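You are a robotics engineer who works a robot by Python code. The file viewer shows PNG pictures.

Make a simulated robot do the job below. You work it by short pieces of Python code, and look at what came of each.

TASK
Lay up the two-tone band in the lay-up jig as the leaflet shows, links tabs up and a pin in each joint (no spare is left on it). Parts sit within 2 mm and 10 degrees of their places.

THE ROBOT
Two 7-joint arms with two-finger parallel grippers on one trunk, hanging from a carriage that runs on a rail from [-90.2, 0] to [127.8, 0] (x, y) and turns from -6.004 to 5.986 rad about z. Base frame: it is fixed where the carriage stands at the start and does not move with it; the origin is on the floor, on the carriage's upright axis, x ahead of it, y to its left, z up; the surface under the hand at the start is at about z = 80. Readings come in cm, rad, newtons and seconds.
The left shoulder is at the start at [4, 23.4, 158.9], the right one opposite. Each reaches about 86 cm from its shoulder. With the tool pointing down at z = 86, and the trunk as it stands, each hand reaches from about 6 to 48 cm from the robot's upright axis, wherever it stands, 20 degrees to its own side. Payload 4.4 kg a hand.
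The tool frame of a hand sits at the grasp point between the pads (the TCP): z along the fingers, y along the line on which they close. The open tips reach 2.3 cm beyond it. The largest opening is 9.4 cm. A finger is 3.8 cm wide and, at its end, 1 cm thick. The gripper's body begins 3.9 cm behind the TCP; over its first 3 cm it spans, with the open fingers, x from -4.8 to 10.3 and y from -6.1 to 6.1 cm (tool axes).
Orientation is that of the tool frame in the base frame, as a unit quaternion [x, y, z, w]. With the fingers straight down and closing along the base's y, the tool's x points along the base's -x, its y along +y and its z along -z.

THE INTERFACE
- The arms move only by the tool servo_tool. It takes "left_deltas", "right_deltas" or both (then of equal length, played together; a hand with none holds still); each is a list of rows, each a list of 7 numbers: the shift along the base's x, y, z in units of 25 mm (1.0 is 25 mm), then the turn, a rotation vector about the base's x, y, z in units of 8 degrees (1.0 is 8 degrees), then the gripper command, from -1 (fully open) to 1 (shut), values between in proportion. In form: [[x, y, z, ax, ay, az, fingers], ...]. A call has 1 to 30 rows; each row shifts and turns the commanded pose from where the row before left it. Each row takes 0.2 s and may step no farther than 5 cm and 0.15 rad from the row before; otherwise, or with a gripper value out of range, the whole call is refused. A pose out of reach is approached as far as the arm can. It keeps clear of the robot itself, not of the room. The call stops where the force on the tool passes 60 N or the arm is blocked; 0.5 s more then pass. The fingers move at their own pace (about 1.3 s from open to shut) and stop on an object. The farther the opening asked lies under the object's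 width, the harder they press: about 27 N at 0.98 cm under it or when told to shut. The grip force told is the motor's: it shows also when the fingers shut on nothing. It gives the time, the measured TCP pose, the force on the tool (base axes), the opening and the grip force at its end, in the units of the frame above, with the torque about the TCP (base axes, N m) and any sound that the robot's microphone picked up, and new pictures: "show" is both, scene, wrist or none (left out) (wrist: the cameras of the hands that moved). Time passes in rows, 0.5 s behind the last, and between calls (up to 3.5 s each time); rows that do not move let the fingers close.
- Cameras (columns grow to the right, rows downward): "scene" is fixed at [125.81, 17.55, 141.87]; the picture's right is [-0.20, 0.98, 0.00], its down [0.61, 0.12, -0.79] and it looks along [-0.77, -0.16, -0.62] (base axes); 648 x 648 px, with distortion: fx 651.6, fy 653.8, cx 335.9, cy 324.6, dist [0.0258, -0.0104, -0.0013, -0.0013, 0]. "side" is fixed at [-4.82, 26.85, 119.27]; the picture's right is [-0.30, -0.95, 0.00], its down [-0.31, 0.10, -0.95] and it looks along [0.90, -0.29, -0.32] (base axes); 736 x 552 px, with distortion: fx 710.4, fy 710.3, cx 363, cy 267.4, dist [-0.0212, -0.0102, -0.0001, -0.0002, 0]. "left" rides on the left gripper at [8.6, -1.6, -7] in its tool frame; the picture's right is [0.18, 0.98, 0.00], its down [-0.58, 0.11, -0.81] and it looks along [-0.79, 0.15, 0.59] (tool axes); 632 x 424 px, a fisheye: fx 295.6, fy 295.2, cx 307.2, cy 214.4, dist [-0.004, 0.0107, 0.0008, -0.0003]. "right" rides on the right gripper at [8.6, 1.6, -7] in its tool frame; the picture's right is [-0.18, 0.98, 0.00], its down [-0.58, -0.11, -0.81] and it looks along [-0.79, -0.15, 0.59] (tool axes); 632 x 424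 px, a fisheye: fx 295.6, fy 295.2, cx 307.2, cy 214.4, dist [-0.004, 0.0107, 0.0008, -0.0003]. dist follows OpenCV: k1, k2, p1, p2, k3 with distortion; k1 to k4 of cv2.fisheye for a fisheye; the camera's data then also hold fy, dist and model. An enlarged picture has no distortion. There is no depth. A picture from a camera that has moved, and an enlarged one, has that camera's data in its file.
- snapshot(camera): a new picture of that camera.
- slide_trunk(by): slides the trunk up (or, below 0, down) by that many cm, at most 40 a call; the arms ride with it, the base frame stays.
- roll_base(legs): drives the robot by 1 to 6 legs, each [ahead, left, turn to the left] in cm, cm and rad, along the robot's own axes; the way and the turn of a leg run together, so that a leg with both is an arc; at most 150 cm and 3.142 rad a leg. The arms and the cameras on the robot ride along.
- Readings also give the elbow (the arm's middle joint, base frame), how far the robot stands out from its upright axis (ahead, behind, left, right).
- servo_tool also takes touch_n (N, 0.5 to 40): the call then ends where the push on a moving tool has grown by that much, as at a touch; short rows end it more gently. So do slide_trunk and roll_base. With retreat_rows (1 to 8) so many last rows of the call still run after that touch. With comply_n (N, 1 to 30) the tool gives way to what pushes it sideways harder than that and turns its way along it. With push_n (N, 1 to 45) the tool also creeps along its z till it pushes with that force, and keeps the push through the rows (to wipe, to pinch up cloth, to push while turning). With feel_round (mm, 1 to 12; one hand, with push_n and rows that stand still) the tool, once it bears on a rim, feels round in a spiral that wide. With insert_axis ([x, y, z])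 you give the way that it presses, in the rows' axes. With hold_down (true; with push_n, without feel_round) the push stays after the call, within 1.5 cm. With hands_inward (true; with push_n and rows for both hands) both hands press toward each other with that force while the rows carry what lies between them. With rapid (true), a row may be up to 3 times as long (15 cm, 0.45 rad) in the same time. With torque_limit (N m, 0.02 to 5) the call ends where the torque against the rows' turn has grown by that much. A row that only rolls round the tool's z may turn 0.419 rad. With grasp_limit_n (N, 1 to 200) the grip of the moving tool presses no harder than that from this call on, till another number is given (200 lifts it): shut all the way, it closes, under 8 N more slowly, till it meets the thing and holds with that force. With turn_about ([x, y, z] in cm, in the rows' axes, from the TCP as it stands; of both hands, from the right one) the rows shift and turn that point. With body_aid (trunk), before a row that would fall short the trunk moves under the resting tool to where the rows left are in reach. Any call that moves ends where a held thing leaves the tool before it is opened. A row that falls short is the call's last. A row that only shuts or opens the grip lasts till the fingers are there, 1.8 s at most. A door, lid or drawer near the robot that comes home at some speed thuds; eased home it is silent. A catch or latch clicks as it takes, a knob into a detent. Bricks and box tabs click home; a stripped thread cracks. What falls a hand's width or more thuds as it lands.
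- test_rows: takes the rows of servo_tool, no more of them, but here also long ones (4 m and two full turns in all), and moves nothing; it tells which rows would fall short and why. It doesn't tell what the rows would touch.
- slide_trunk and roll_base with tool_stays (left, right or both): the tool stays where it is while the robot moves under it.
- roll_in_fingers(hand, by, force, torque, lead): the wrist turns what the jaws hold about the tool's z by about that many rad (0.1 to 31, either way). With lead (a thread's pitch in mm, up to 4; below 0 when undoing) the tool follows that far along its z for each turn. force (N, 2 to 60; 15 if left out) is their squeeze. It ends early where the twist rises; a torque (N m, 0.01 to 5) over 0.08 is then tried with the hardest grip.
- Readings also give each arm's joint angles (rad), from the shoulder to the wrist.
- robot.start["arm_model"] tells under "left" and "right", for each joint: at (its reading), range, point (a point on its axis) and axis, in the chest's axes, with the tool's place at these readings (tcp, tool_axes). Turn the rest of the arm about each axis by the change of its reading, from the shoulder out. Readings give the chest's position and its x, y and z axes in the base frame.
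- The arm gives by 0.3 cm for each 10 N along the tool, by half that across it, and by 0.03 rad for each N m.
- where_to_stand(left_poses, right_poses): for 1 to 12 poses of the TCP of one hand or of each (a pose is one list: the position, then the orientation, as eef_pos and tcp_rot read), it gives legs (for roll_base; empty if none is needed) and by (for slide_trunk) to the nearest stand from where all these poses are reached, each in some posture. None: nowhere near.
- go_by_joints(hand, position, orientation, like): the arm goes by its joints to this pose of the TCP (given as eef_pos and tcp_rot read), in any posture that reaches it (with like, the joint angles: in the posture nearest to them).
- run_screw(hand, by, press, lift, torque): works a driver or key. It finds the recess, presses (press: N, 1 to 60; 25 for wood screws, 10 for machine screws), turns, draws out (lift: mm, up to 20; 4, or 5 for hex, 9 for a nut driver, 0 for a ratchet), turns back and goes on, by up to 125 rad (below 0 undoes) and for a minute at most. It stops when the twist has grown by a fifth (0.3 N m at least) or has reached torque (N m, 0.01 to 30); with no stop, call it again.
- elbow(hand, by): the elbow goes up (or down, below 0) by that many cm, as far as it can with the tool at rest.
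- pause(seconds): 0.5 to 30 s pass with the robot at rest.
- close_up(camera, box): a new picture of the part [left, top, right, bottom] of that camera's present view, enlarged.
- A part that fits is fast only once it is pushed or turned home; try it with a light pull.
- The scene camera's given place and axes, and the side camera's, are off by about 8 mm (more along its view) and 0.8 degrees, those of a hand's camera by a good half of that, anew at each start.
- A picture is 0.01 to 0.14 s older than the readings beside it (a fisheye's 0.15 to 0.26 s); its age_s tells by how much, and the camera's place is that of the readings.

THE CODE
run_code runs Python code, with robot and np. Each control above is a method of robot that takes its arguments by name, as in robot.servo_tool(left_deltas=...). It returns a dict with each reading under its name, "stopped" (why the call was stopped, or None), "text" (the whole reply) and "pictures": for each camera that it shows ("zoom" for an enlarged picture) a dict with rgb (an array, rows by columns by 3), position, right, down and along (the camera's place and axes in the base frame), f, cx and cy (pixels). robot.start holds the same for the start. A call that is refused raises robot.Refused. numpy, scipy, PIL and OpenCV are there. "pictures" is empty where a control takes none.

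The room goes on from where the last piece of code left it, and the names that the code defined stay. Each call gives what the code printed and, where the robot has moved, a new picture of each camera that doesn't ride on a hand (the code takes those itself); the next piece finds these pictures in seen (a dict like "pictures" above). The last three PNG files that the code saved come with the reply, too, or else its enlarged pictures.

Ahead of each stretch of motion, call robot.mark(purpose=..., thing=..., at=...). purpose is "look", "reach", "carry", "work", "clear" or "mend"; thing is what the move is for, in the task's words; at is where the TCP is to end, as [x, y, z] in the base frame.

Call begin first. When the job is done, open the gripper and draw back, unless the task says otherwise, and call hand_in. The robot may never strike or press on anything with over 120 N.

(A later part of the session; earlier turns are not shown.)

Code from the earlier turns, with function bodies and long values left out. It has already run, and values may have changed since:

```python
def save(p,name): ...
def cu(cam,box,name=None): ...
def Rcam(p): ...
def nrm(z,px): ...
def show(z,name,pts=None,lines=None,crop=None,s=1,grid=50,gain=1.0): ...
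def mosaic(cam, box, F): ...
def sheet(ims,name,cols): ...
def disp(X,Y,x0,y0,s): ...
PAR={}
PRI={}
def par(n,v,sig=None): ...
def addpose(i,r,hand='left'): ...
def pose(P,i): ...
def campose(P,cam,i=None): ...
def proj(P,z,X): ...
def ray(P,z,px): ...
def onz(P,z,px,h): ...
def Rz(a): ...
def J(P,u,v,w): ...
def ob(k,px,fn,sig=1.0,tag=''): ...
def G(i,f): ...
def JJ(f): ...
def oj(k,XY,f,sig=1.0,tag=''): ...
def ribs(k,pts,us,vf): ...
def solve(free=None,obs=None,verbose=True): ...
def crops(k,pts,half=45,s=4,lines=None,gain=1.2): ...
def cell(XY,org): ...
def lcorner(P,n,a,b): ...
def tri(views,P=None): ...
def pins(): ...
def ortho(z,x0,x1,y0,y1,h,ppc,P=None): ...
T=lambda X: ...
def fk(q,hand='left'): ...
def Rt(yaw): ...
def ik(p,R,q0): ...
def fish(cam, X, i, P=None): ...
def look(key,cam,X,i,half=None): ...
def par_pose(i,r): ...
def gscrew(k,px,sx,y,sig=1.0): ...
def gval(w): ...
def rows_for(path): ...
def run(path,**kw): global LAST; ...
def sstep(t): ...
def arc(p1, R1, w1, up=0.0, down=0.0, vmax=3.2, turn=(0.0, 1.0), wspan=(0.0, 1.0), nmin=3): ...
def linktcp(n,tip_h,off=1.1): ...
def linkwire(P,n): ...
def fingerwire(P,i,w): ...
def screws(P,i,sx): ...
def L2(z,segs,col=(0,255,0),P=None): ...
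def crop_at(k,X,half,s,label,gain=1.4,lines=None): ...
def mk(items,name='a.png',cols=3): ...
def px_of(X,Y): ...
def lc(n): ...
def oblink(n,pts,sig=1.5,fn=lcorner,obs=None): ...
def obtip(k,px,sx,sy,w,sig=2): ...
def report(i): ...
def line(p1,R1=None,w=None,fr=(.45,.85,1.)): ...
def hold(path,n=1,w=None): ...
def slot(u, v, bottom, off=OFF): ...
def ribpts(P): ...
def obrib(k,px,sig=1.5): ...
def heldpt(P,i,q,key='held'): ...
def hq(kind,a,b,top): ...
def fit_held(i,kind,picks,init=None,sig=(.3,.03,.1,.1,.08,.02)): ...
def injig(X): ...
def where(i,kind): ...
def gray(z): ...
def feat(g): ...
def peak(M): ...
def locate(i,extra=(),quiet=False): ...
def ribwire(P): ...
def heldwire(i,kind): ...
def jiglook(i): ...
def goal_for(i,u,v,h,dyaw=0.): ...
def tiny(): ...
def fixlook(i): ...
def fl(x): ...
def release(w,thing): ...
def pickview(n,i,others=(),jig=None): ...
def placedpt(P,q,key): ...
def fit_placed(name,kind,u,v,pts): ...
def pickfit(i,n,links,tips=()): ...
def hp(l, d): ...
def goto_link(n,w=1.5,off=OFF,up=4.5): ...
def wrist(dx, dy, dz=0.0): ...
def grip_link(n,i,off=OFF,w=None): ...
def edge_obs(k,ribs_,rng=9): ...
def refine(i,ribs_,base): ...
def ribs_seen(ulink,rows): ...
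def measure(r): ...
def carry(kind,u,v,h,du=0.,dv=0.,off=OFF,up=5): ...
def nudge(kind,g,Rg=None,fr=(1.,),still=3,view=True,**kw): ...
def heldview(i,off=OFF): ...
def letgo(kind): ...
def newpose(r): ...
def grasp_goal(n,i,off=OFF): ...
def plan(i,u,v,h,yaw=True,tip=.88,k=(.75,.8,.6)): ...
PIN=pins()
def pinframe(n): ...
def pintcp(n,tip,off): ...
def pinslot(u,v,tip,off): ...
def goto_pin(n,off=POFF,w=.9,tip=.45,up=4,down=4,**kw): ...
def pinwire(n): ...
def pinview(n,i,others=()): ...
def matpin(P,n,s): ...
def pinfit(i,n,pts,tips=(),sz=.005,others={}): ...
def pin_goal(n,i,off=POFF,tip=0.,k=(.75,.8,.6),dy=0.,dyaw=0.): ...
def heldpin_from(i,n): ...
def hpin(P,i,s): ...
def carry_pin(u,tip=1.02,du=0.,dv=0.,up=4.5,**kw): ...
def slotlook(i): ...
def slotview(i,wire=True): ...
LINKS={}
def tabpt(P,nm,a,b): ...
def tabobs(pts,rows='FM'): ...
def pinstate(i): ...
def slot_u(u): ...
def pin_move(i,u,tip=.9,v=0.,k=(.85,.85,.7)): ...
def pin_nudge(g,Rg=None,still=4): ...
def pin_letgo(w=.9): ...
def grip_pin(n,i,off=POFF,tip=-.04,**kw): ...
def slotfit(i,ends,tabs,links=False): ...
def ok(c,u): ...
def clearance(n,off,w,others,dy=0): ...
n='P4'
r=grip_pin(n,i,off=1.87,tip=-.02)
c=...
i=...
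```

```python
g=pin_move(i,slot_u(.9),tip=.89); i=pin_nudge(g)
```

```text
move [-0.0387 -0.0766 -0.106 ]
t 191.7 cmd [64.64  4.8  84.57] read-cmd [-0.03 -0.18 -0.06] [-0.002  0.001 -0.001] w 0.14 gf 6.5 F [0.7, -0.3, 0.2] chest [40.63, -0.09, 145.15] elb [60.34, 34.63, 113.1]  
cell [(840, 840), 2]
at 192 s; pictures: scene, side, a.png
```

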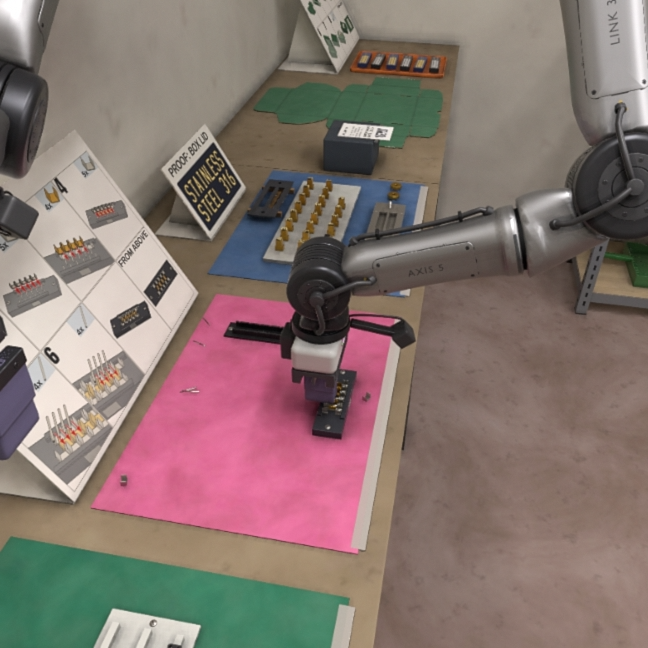

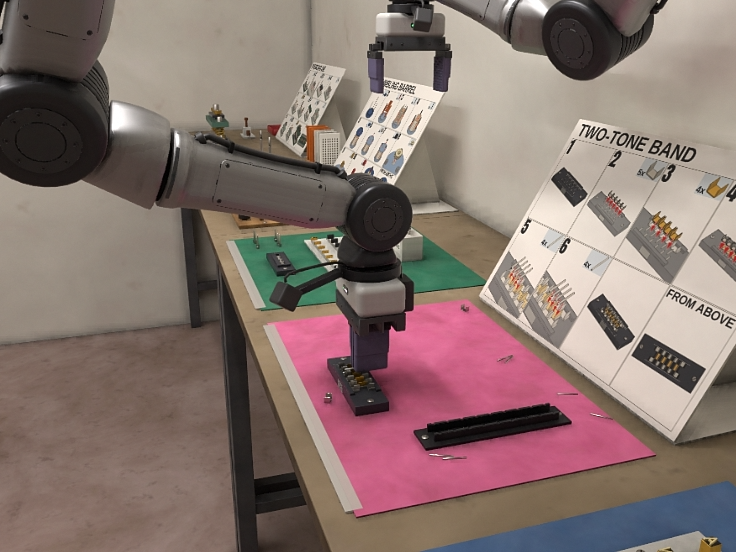

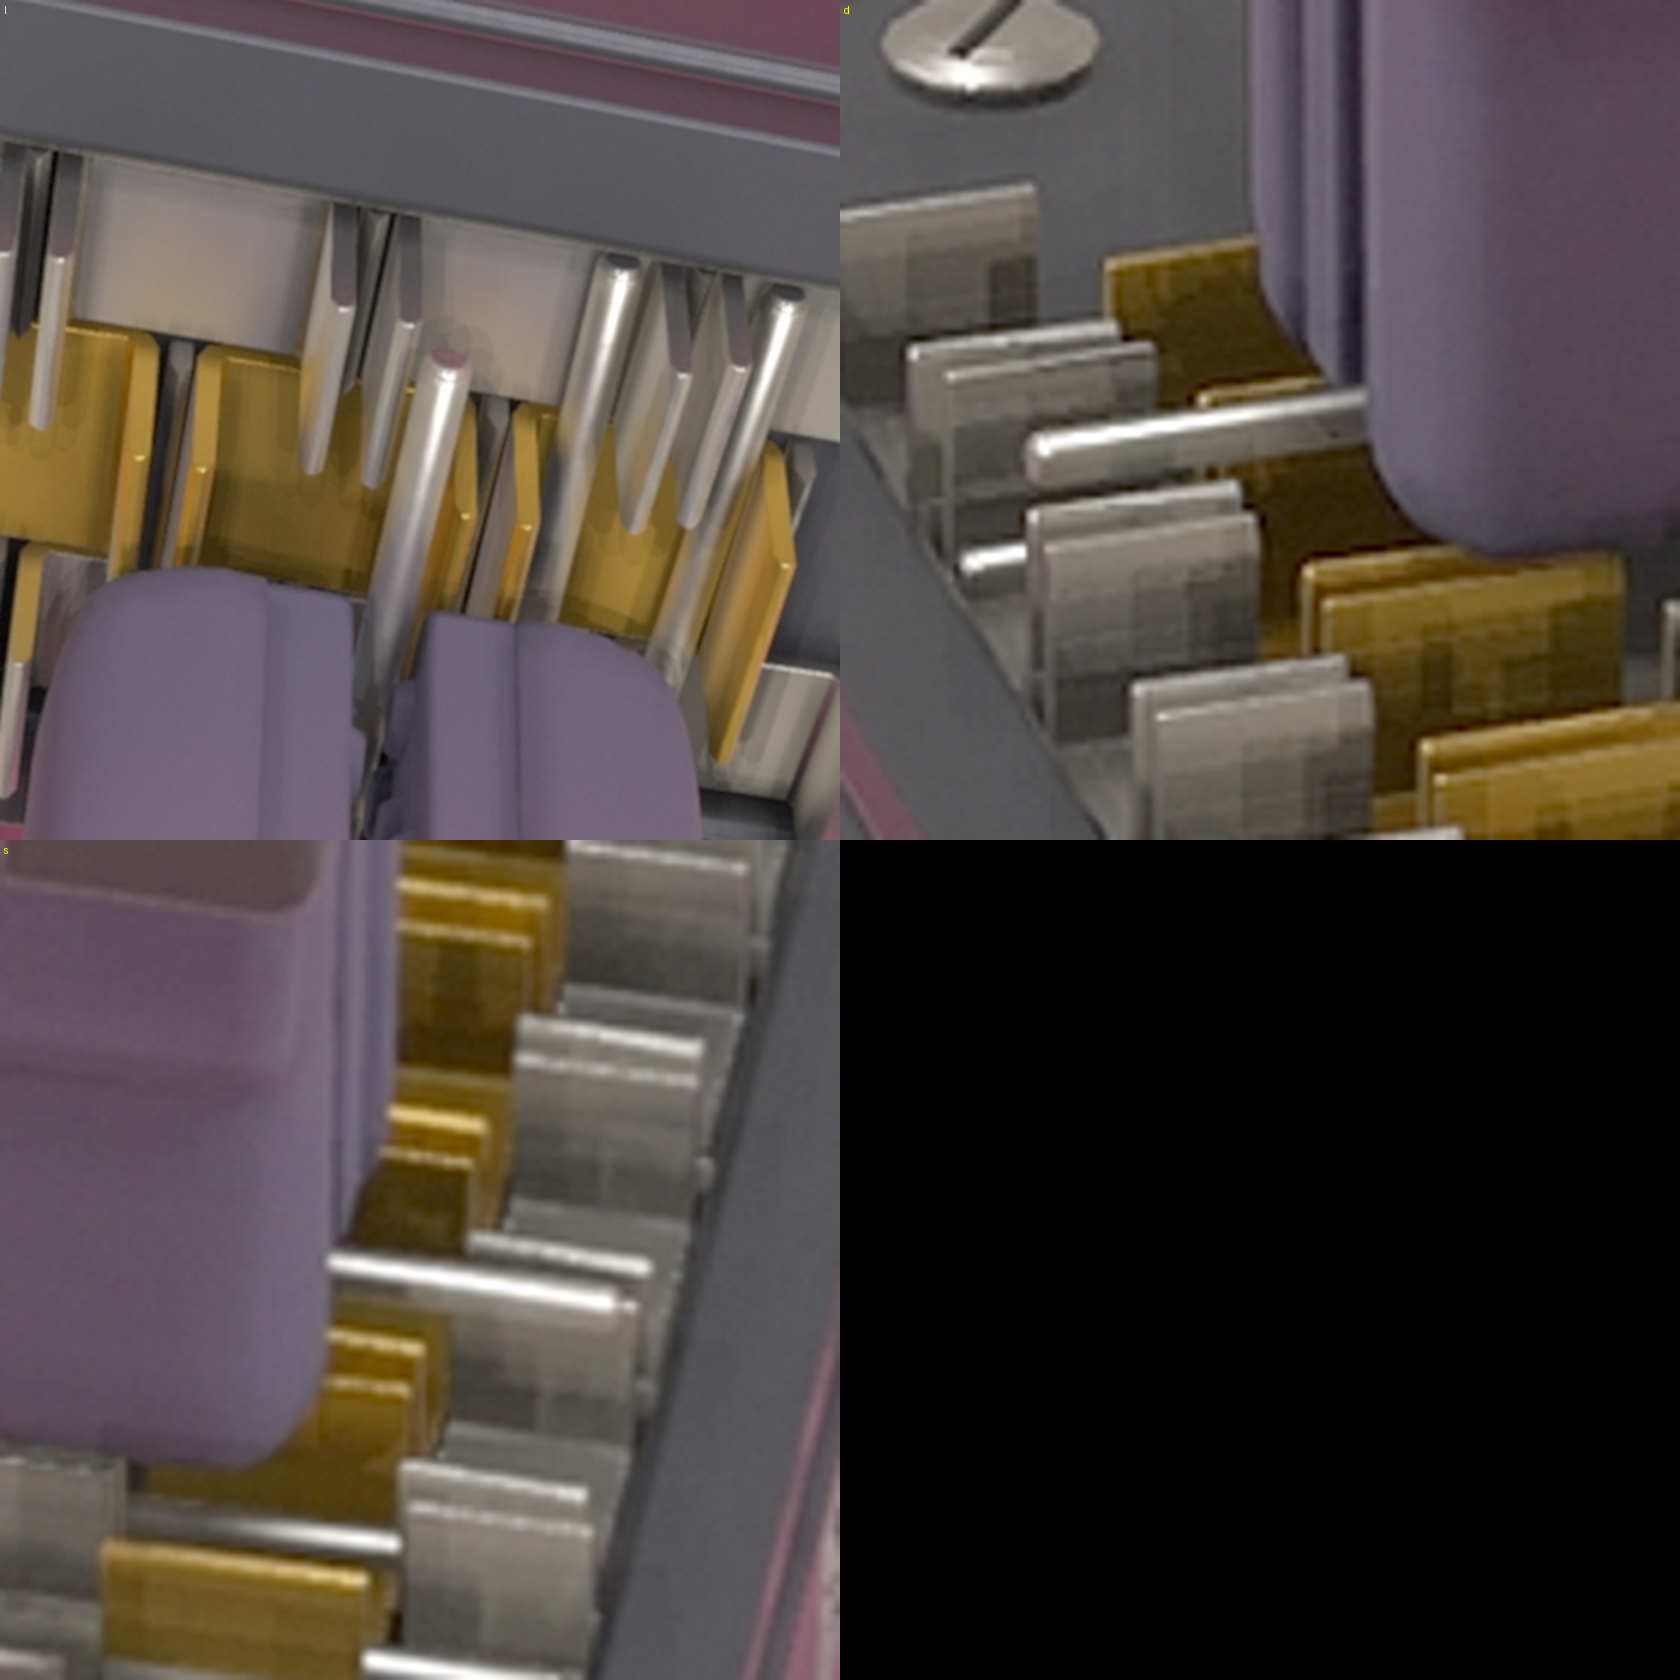

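```python
def lockhp(): PRI['hp']=(PAR['hp'].copy(),np.array([.01,.005,.01,.003,.01]))
lockhp()
c,e=slotfit(i,[(449,358),(1028,462),(620,1310)],[(61,256,'F',1),(39,427,'F',-1),(344,307,'F',1),(312,472,'F',-1),(410,321,'F',1),(371,486,'F',-1),(680,374,'F',1),(633,532,'F',-1),(738,367,'F',1),(688,526,'F',-1),(139,459,'M',1),(201,470,'M',1),(467,517,'M',1),(526,530,'M',1),(784,568,'M',1)])
if ok(c,.9): i=pin_letgo()
else: tiny()
```

```text
tab/l96 1.7; pin/l96 0.4; pin/d96 0.1; pin/s96 0.1
pose [64.7027  4.7524 84.5418] minus cmd [ 0.0677 -0.0457 -0.0242] rot [-0.0018  0.0007 -0.0004] tip over mat 2.036
hp [ 1.7842 -0.0037  2.247  -0.0011  0.0006] sd pose [0.0069 0.0096 0.0128]
pin centre [ 0.865 -0.041  0.899] ends [ 0.867 -1.201  0.902] [0.864 1.119 0.895] tip h 0.850
t 192.5 cmd [64.64  4.8  84.57] read-cmd [-0.03 -0.19 -0.06] [-0.002  0.001 -0.001] w 0.86 gf 0.0 F [0.9, -0.6, 0.3] chest [40.63, -0.09, 145.15] elb [60.34, 34.63, 113.1]  
cell [(840, 840), 2]
at 193 s; pictures: scene, side, a.png
```

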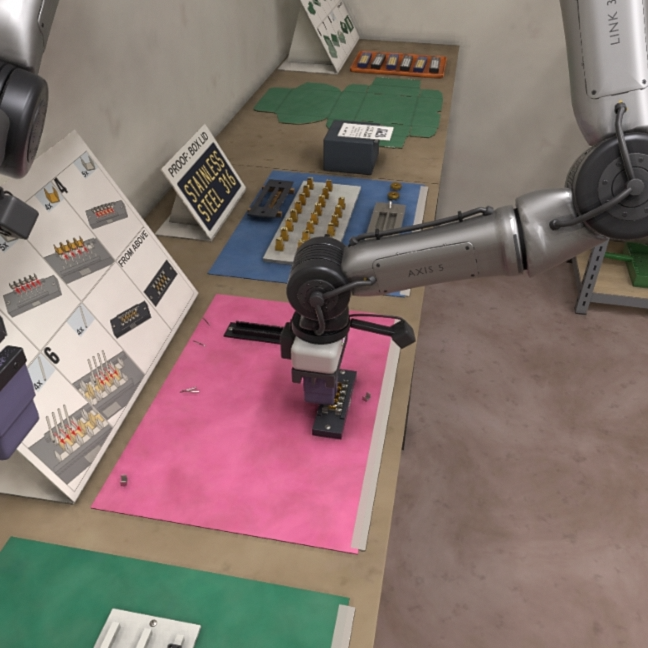

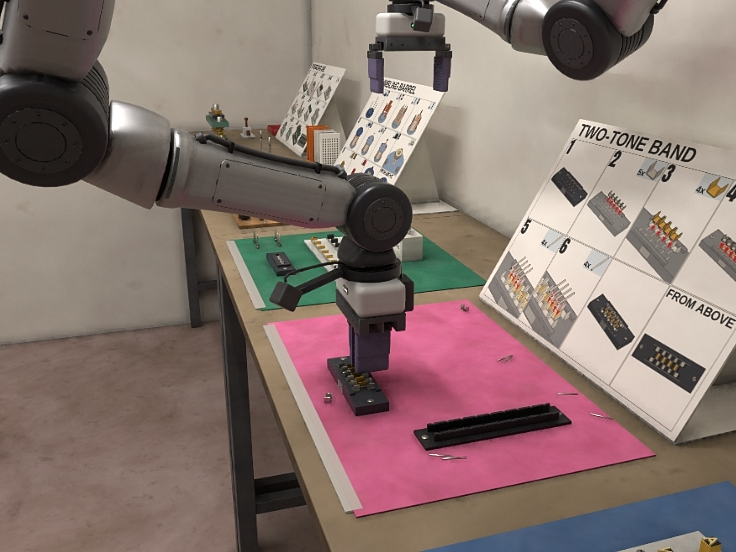

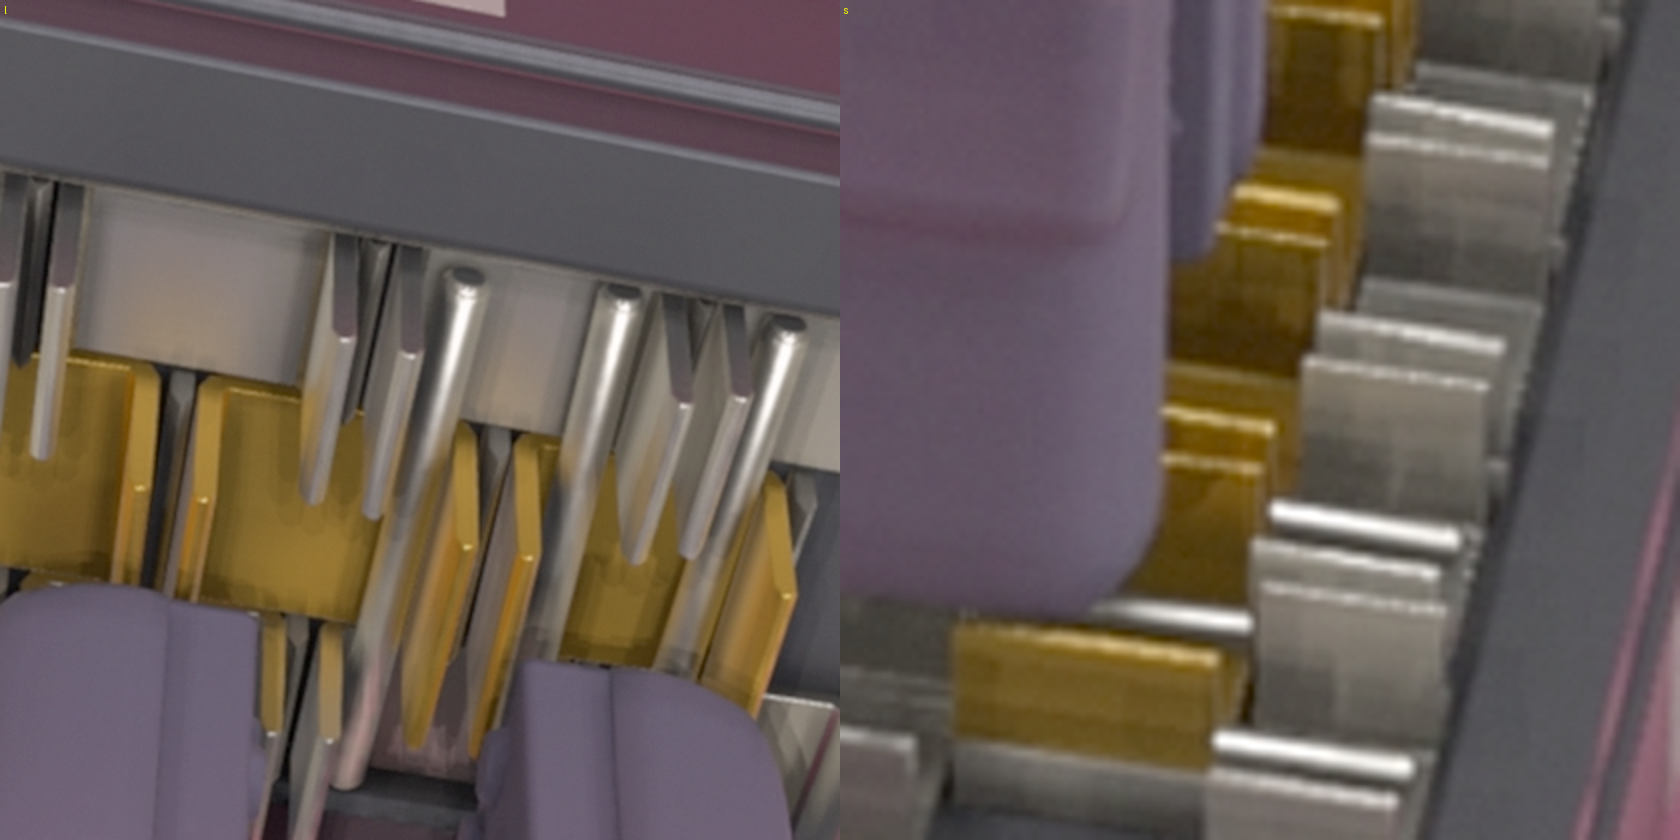

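```python
n='P5'; i=goto_pin(n,off=2.2); pinview(n,i,('P6',))
```

```text
t 195.2 cmd [47.15 -0.51 82.94] read-cmd [ 0.05 -0.01 -0.12] [-0.001 -0.003 -0.002] w 0.86 gf 0.0 F [0.3, -1.0, 0.1] chest [40.64, -0.03, 145.21] elb [53.48, 29.82, 108.93]  
cell [(560, 560), 3]
at 195 s; pictures: scene, side, a.png
```

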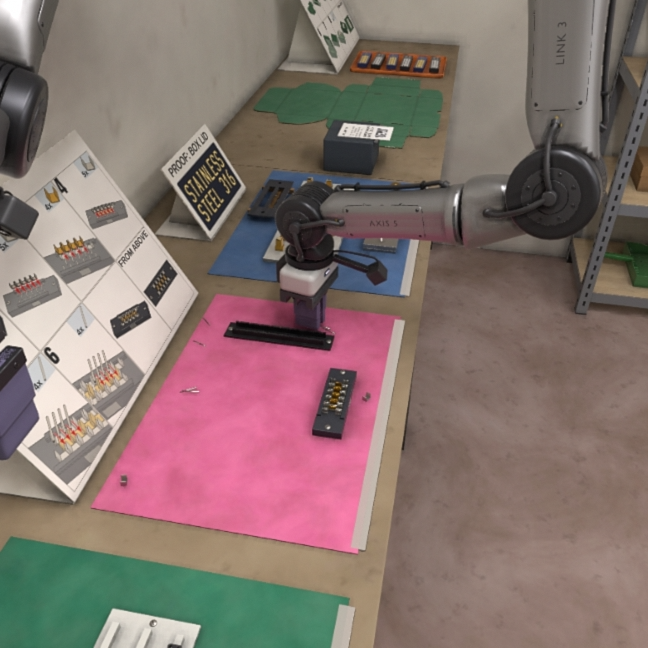

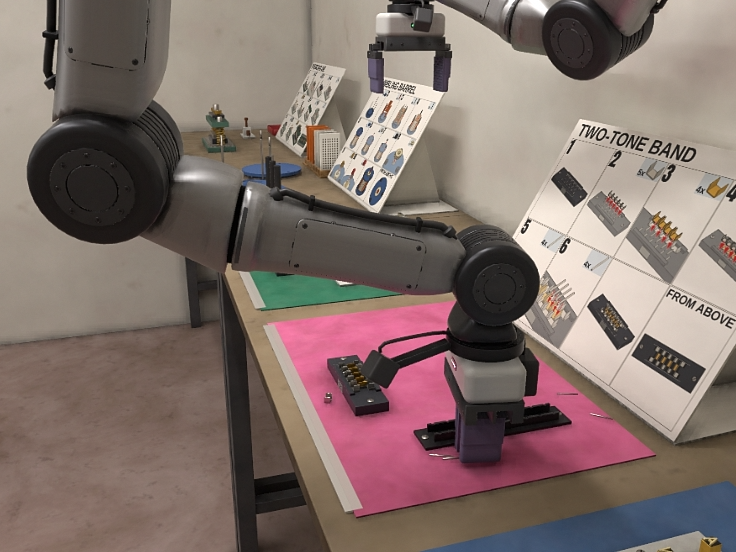

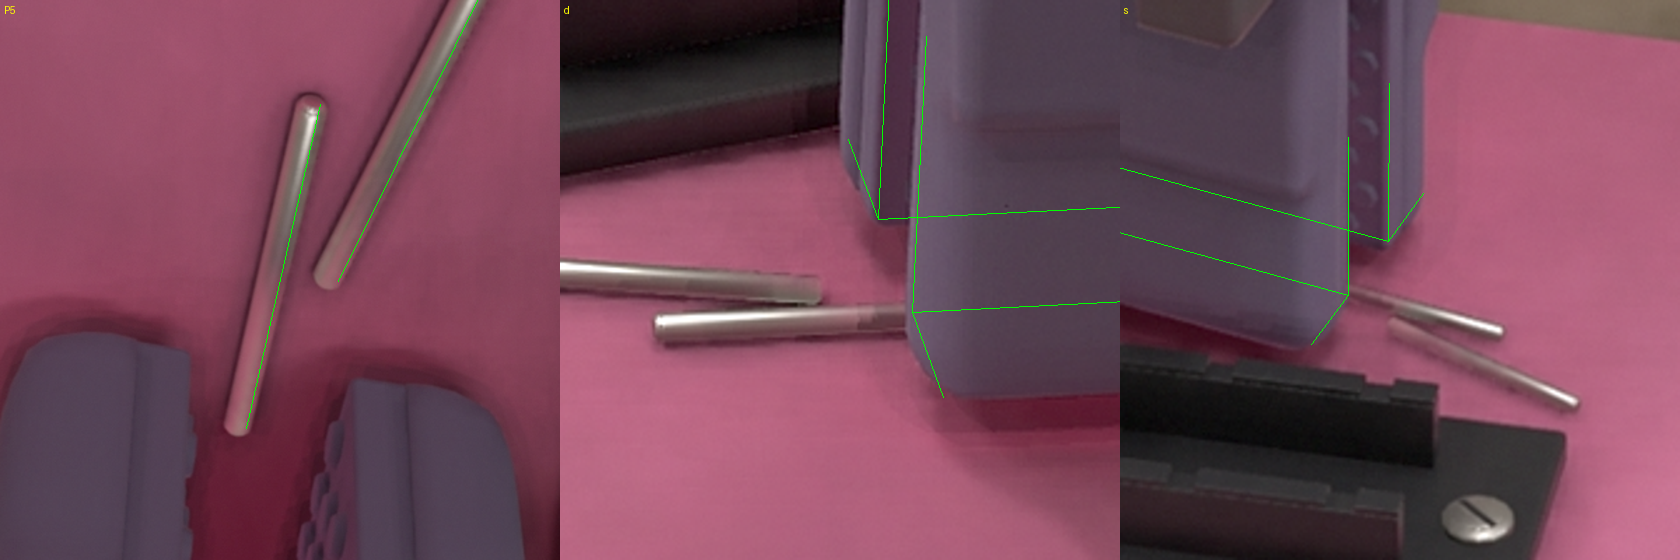

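```python
pinfit(i,n,[(311,103),(238,429),(655,329),(1503,333)],[((1387,245),1,-1),((876,223),1,1)],others={'P6':[(327,281),(821,290),(1390,323),(1578,404)]})
r=grip_pin(n,i,off=2.17,tip=-.02); i=newpose(r); pinview(n,i)
```

```text
pin/l98 0.6; pin/d98 0.2; pin/s98 0.4; tip/s98 0.4; tip/d98 1.2
pose [47.1887 -0.5471 82.9281] minus cmd [ 0.0434 -0.0391 -0.0078] rot [-0.0014 -0.0031 -0.0023] tip over mat 0.422
sd [0.0153 0.0138 0.0171]
mP5 [47.6063  1.6343  1.3546 -0.0006 -0.0008] in tool [[1.063, -0.071, 2.631], [3.383, -0.07, 2.63]]
mP6 [48.4065  2.6644  1.1589 -0.0012  0.0011] in tool [[2.263, 0.265, 2.633], [4.538, 0.717, 2.631]]
final approach [-0.037   0.0581 -0.4533]
t 196.5 cmd [47.11 -0.45 82.48] read-cmd [-0.07 -0.09 -0.  ] [ 0.002  0.002 -0.002] w 0.06 gf 26.9 F [-3.1, -0.1, 3.4] chest [40.61, -0.03, 145.21] elb [53.49, 29.63, 109.11]  
mean F [-1.27, 0.48, 3.18]
cell [(560, 560), 3]
at 197 s; pictures: scene, side, a.png
```

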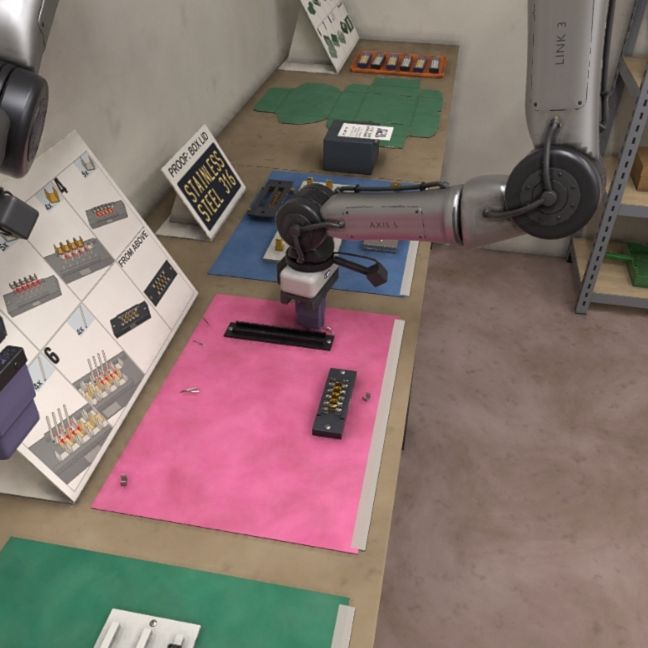

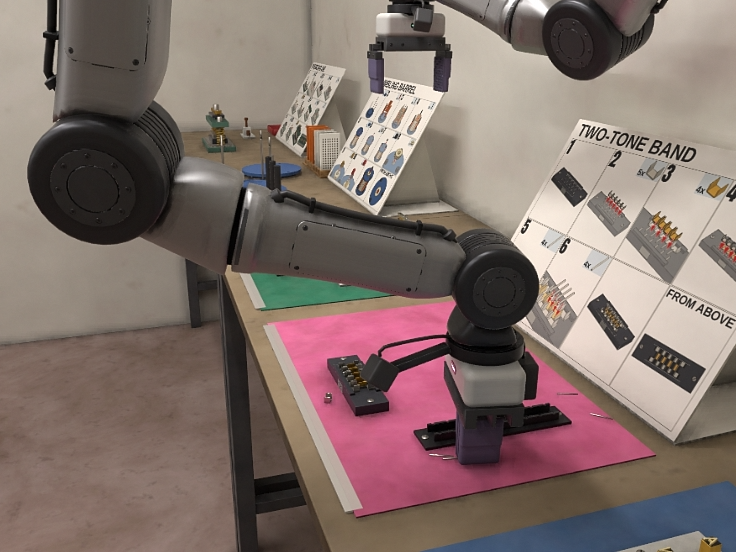

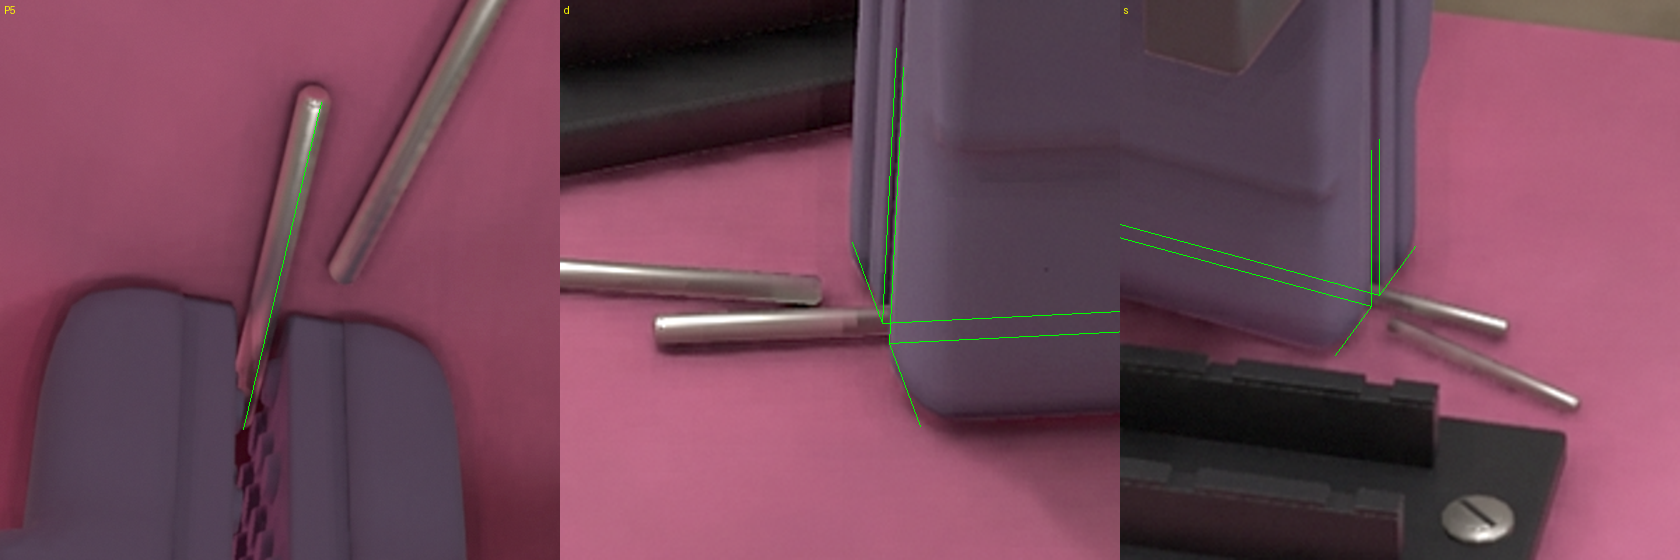

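```python
pinfit(i,n,[(314,93),(656,333),(1507,327)],[((891,341),1,-1)])
print(heldpin_from(i,n))
i=carry_pin(slot_u(.3),tip=.98,du=-.08,dv=.04); slotview(i,False)
```

```text
pin/l99 0.5; pin/d99 0.1; pin/s99 0.8; tip/d99 0.5
pose [47.1079 -0.491  82.519 ] minus cmd [-0.0004 -0.0411  0.0364] rot [ 0.0023  0.0022 -0.0021] tip over mat 0.013
sd [0.0226 0.0181 0.0223]
mP5 [47.5873  1.6469  1.3718  0.      0.    ] in tool [[1.028, 0.034, 2.225], [3.347, -0.004, 2.228]]
[2.1876 0.0147 2.2264]
t 199.2 cmd [64.05  4.45 84.65] read-cmd [-0.02 -0.15  0.09] [-0.001  0.002  0.002] w 0.05 gf 27.5 F [-1.1, -0.9, -0.1] chest [40.64, -0.03, 145.22] elb [60.39, 34.49, 112.88]  
cell [(840, 840), 2]
at 199 s; pictures: scene, side, a.png
```

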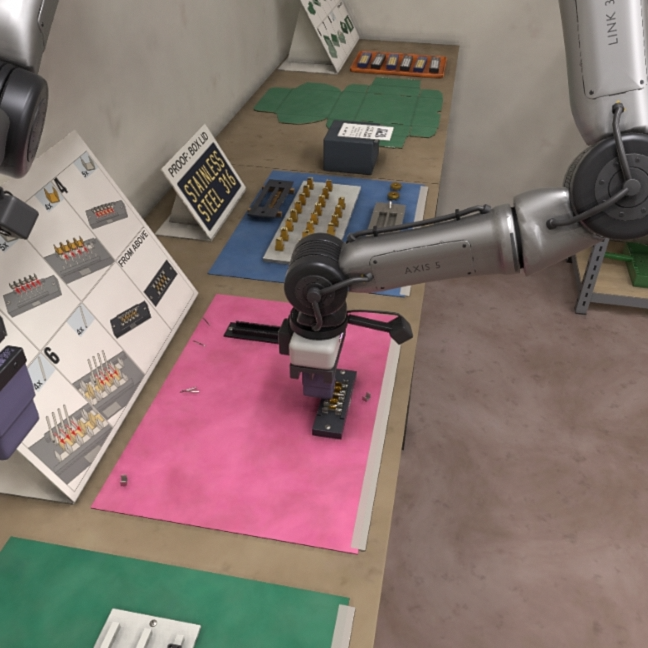

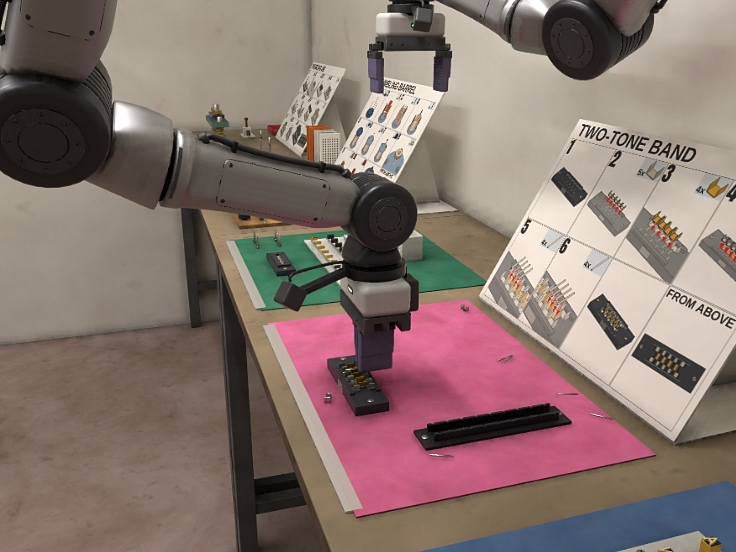

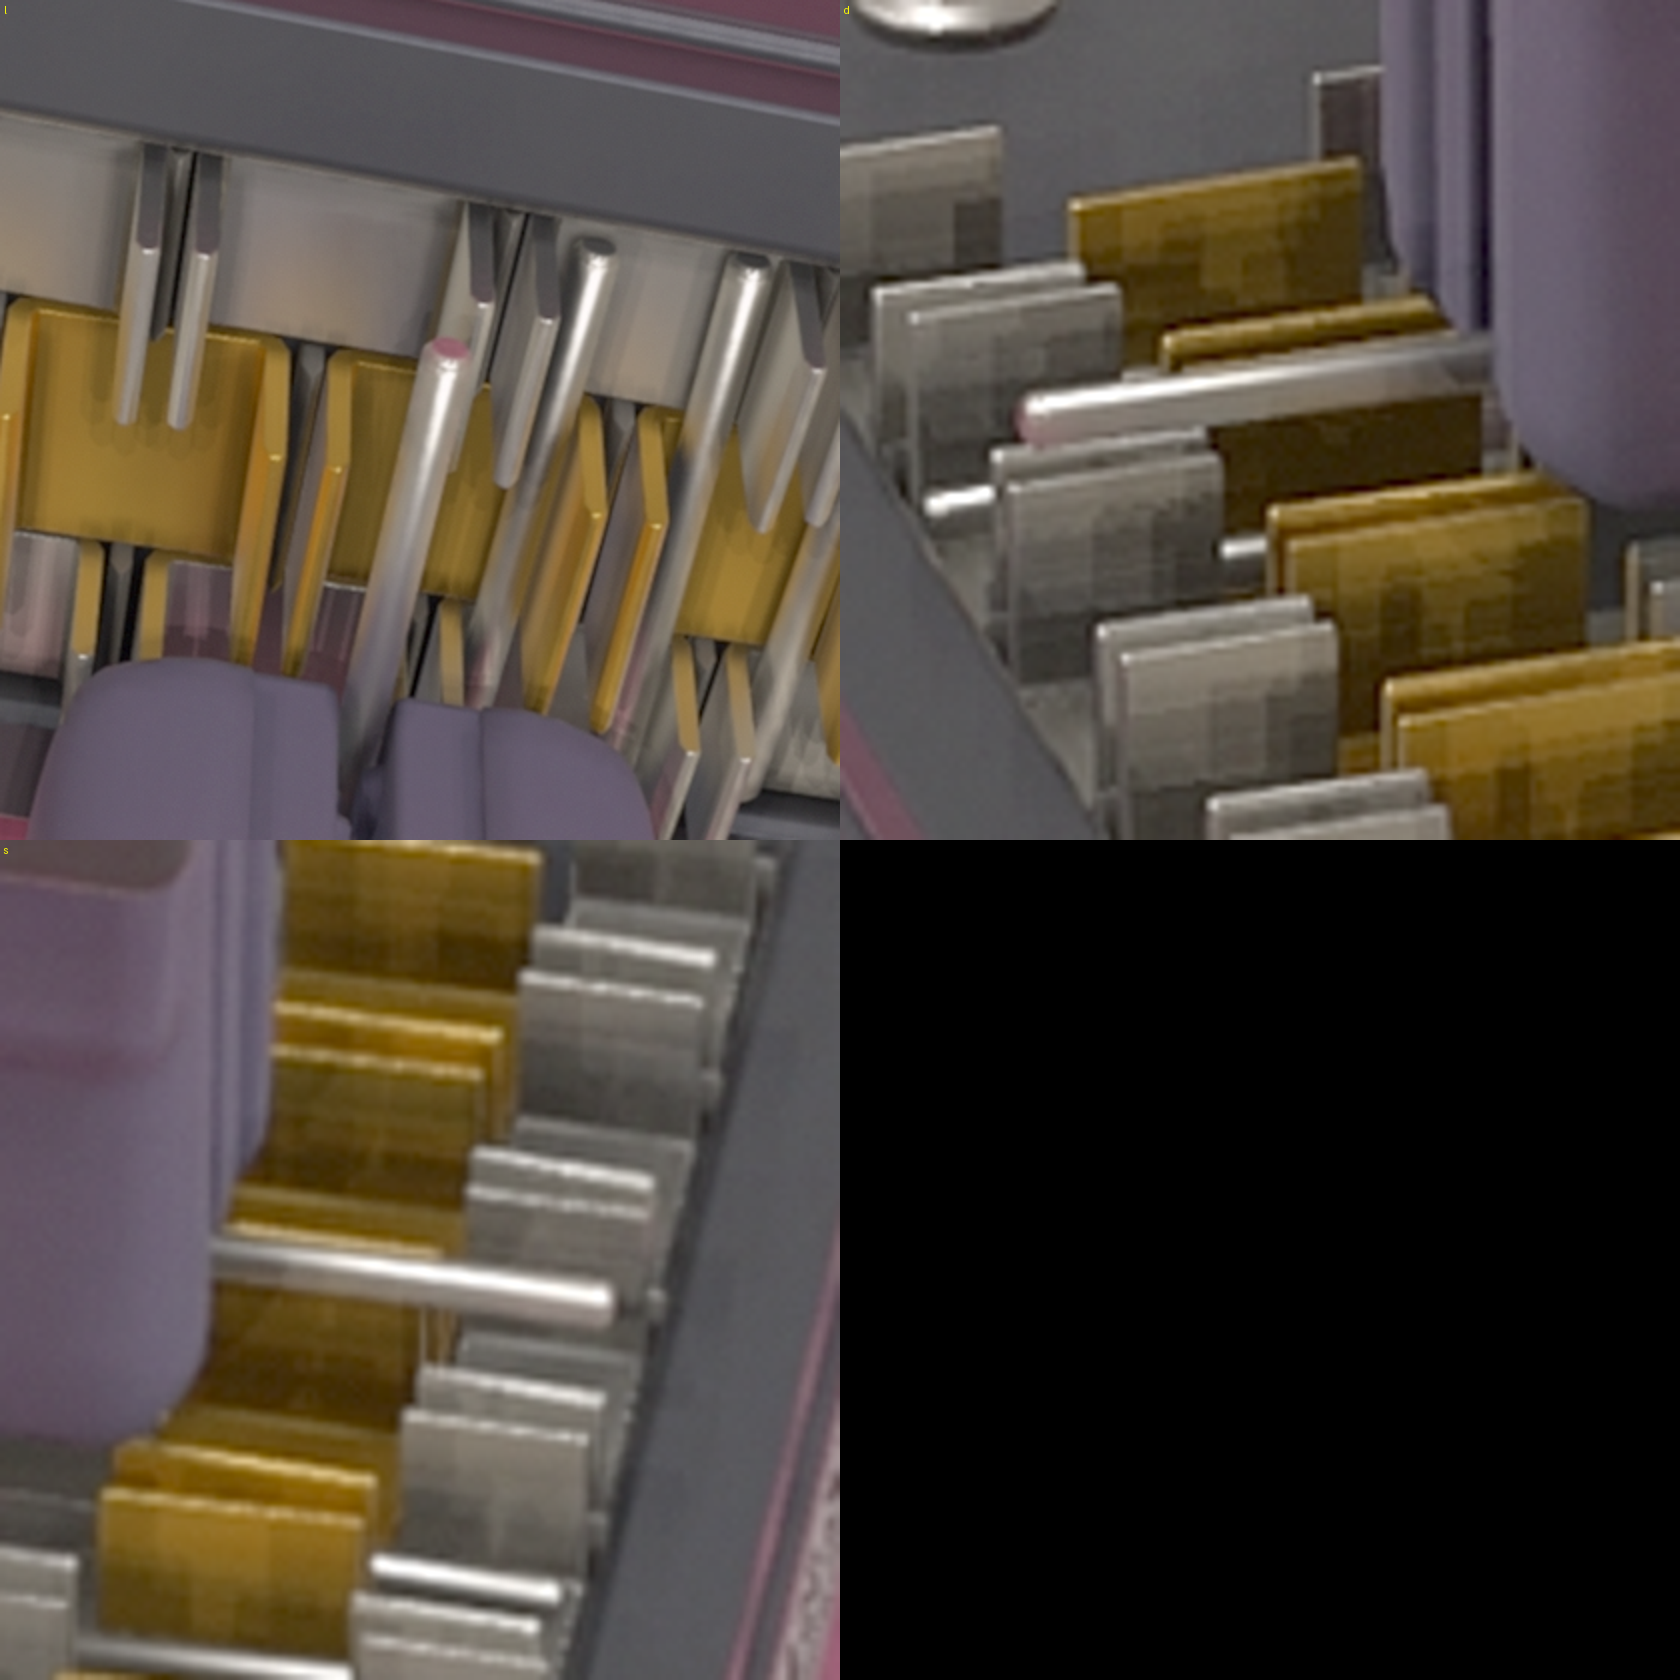

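```python
for nm in('LF+0.0','LF+1.2','LF+2.4','LM+0.6','LM+1.8'): PRI[nm]=(PAR[nm].copy(),np.array([.01,.01,.007,.004]))
for nm in LINKS:
    if PAR[nm][3]==0: PAR[nm][3]=.022; PRI[nm]=(PAR[nm].copy(),np.array([.03,.03,.02,.01]))
c,e=slotfit(i,[(449,348),(1019,421),(615,1307)],[(149,250,'F',1),(125,422,'F',-1),(204,254,'F',1),(178,426,'F',-1),(482,303,'F',1),(546,319,'F',1),(505,484,'F',-1),(275,458,'M',1),(334,467,'M',1),(595,515,'M',1),(654,527,'M',1),(6,416,'M',1),
 (994,452,'F'),(1208,430,'F'),(1009,487,'F'),(1220,456,'F'),(1098,626,'F'),(1310,600,'F'),(1120,657,'F'),(1334,624,'F'),(1209,800,'F'),(1427,772,'F'),(1270,510,'M'),(1288,543,'M'),(1585,500,'M'),(1386,683,'M'),(1400,718,'M'),
 (536,930,'F'),(714,955,'F'),(522,974,'F'),(702,998,'F'),(473,1152,'F'),(654,1181,'F'),(468,1189,'F'),(650,1212,'F'),(541,853,'M'),(500,1032,'M'),(482,1072,'M')],links=True); print(slot_u(.3)); tiny()
```

```text
tab/l100 0.8; tab/d100 0.4; tab/s100 0.2; pin/l100 0.6; pin/d100 0.3; pin/s100 0.3
pose [64.198   4.391  84.7303] minus cmd [ 0.1513 -0.0542  0.0783] rot [-0.0006  0.0012  0.0001] tip over mat 2.225
hp [ 2.1993 -0.0042  2.2311 -0.0014  0.0046] sd pose [0.01   0.0174 0.0268]
LF+0.0 [ 0.001  0.831 -0.     0.021]
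LF+1.2 [ 1.2    0.816 -0.006  0.022]
LF-1.2 [-1.168  0.813 -0.003  0.022]
LF-2.4 [-2.394  0.826 -0.005  0.022]
LM+0.6 [ 0.582 -0.039 -0.006  0.017]
LM+1.8 [ 1.805 -0.037  0.017  0.023]
LM-0.6 [-0.604 -0.04   0.013  0.021]
LM-1.8 [-1.81  -0.032  0.017  0.024]
pin centre [0.358 0.015 1.105] ends [ 0.36  -1.145  1.111] [0.355 1.175 1.098] tip h 1.038
0.29143604870464024
at 199 s; pictures: a.png
```

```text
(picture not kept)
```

```python
i=pin_letgo(.75)
```

```text
t 200.5 cmd [64.05  4.45 84.65] read-cmd [-0.02 -0.14  0.09] [-0.001  0.002  0.002] w 1.15 gf 0.1 F [0.8, 0.9, 0.2] chest [40.64, -0.03, 145.22] elb [60.39, 34.49, 112.88]  
cell [(840, 840), 2]
at 201 s; pictures: scene, side, a.png
```

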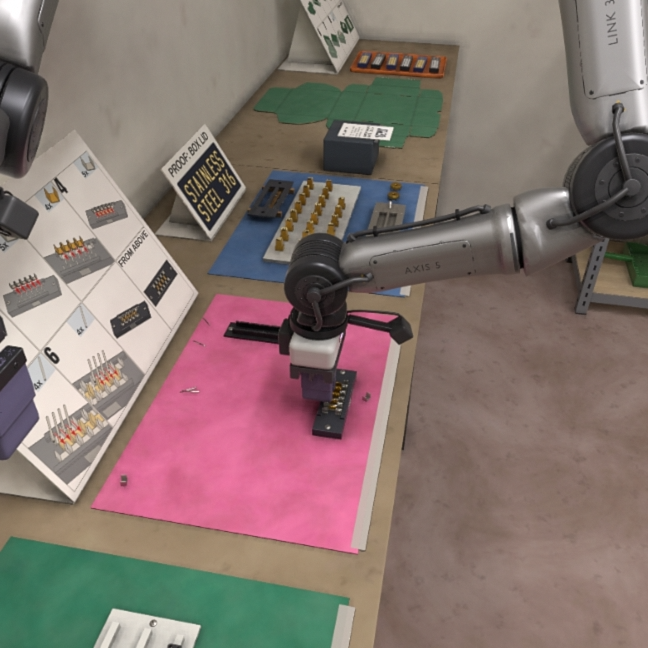

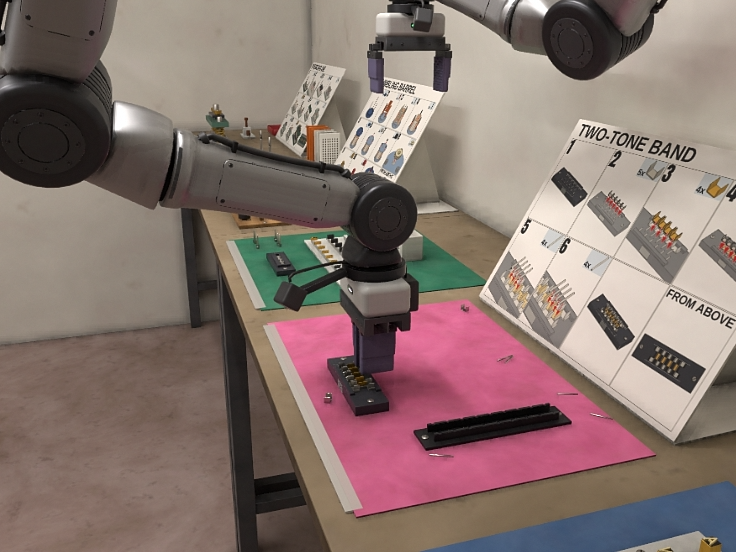

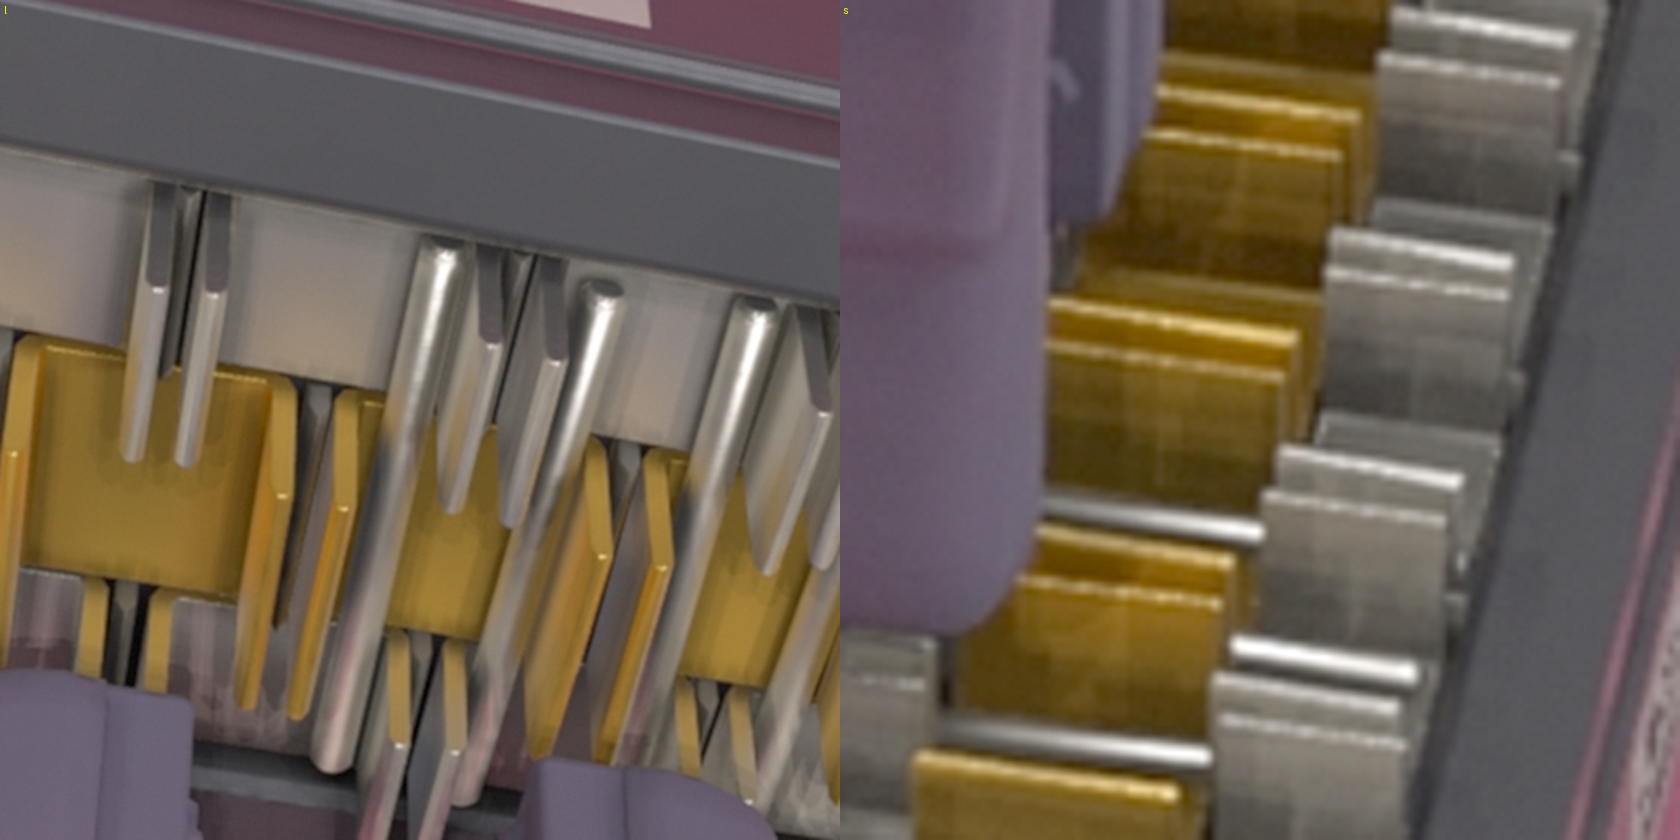

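```python
n='P6'; PIN[n]=np.array([matpin(PAR,n,-1),matpin(PAR,n,1)]); i=goto_pin(n,off=2.2,w=.65,tip=.55); pinview(n,i)
```

```text
t 203.0 cmd [47.53  0.67 83.04] read-cmd [-0.07 -0.1   0.04] [-0.003 -0.004  0.001] w 0.77 gf 0.2 F [0.3, 0.4, 0.1] chest [40.63, -0.03, 145.17] elb [55.22, 30.76, 109.45]  
cell [(560, 560), 3]
at 203 s; pictures: scene, side, a.png
```

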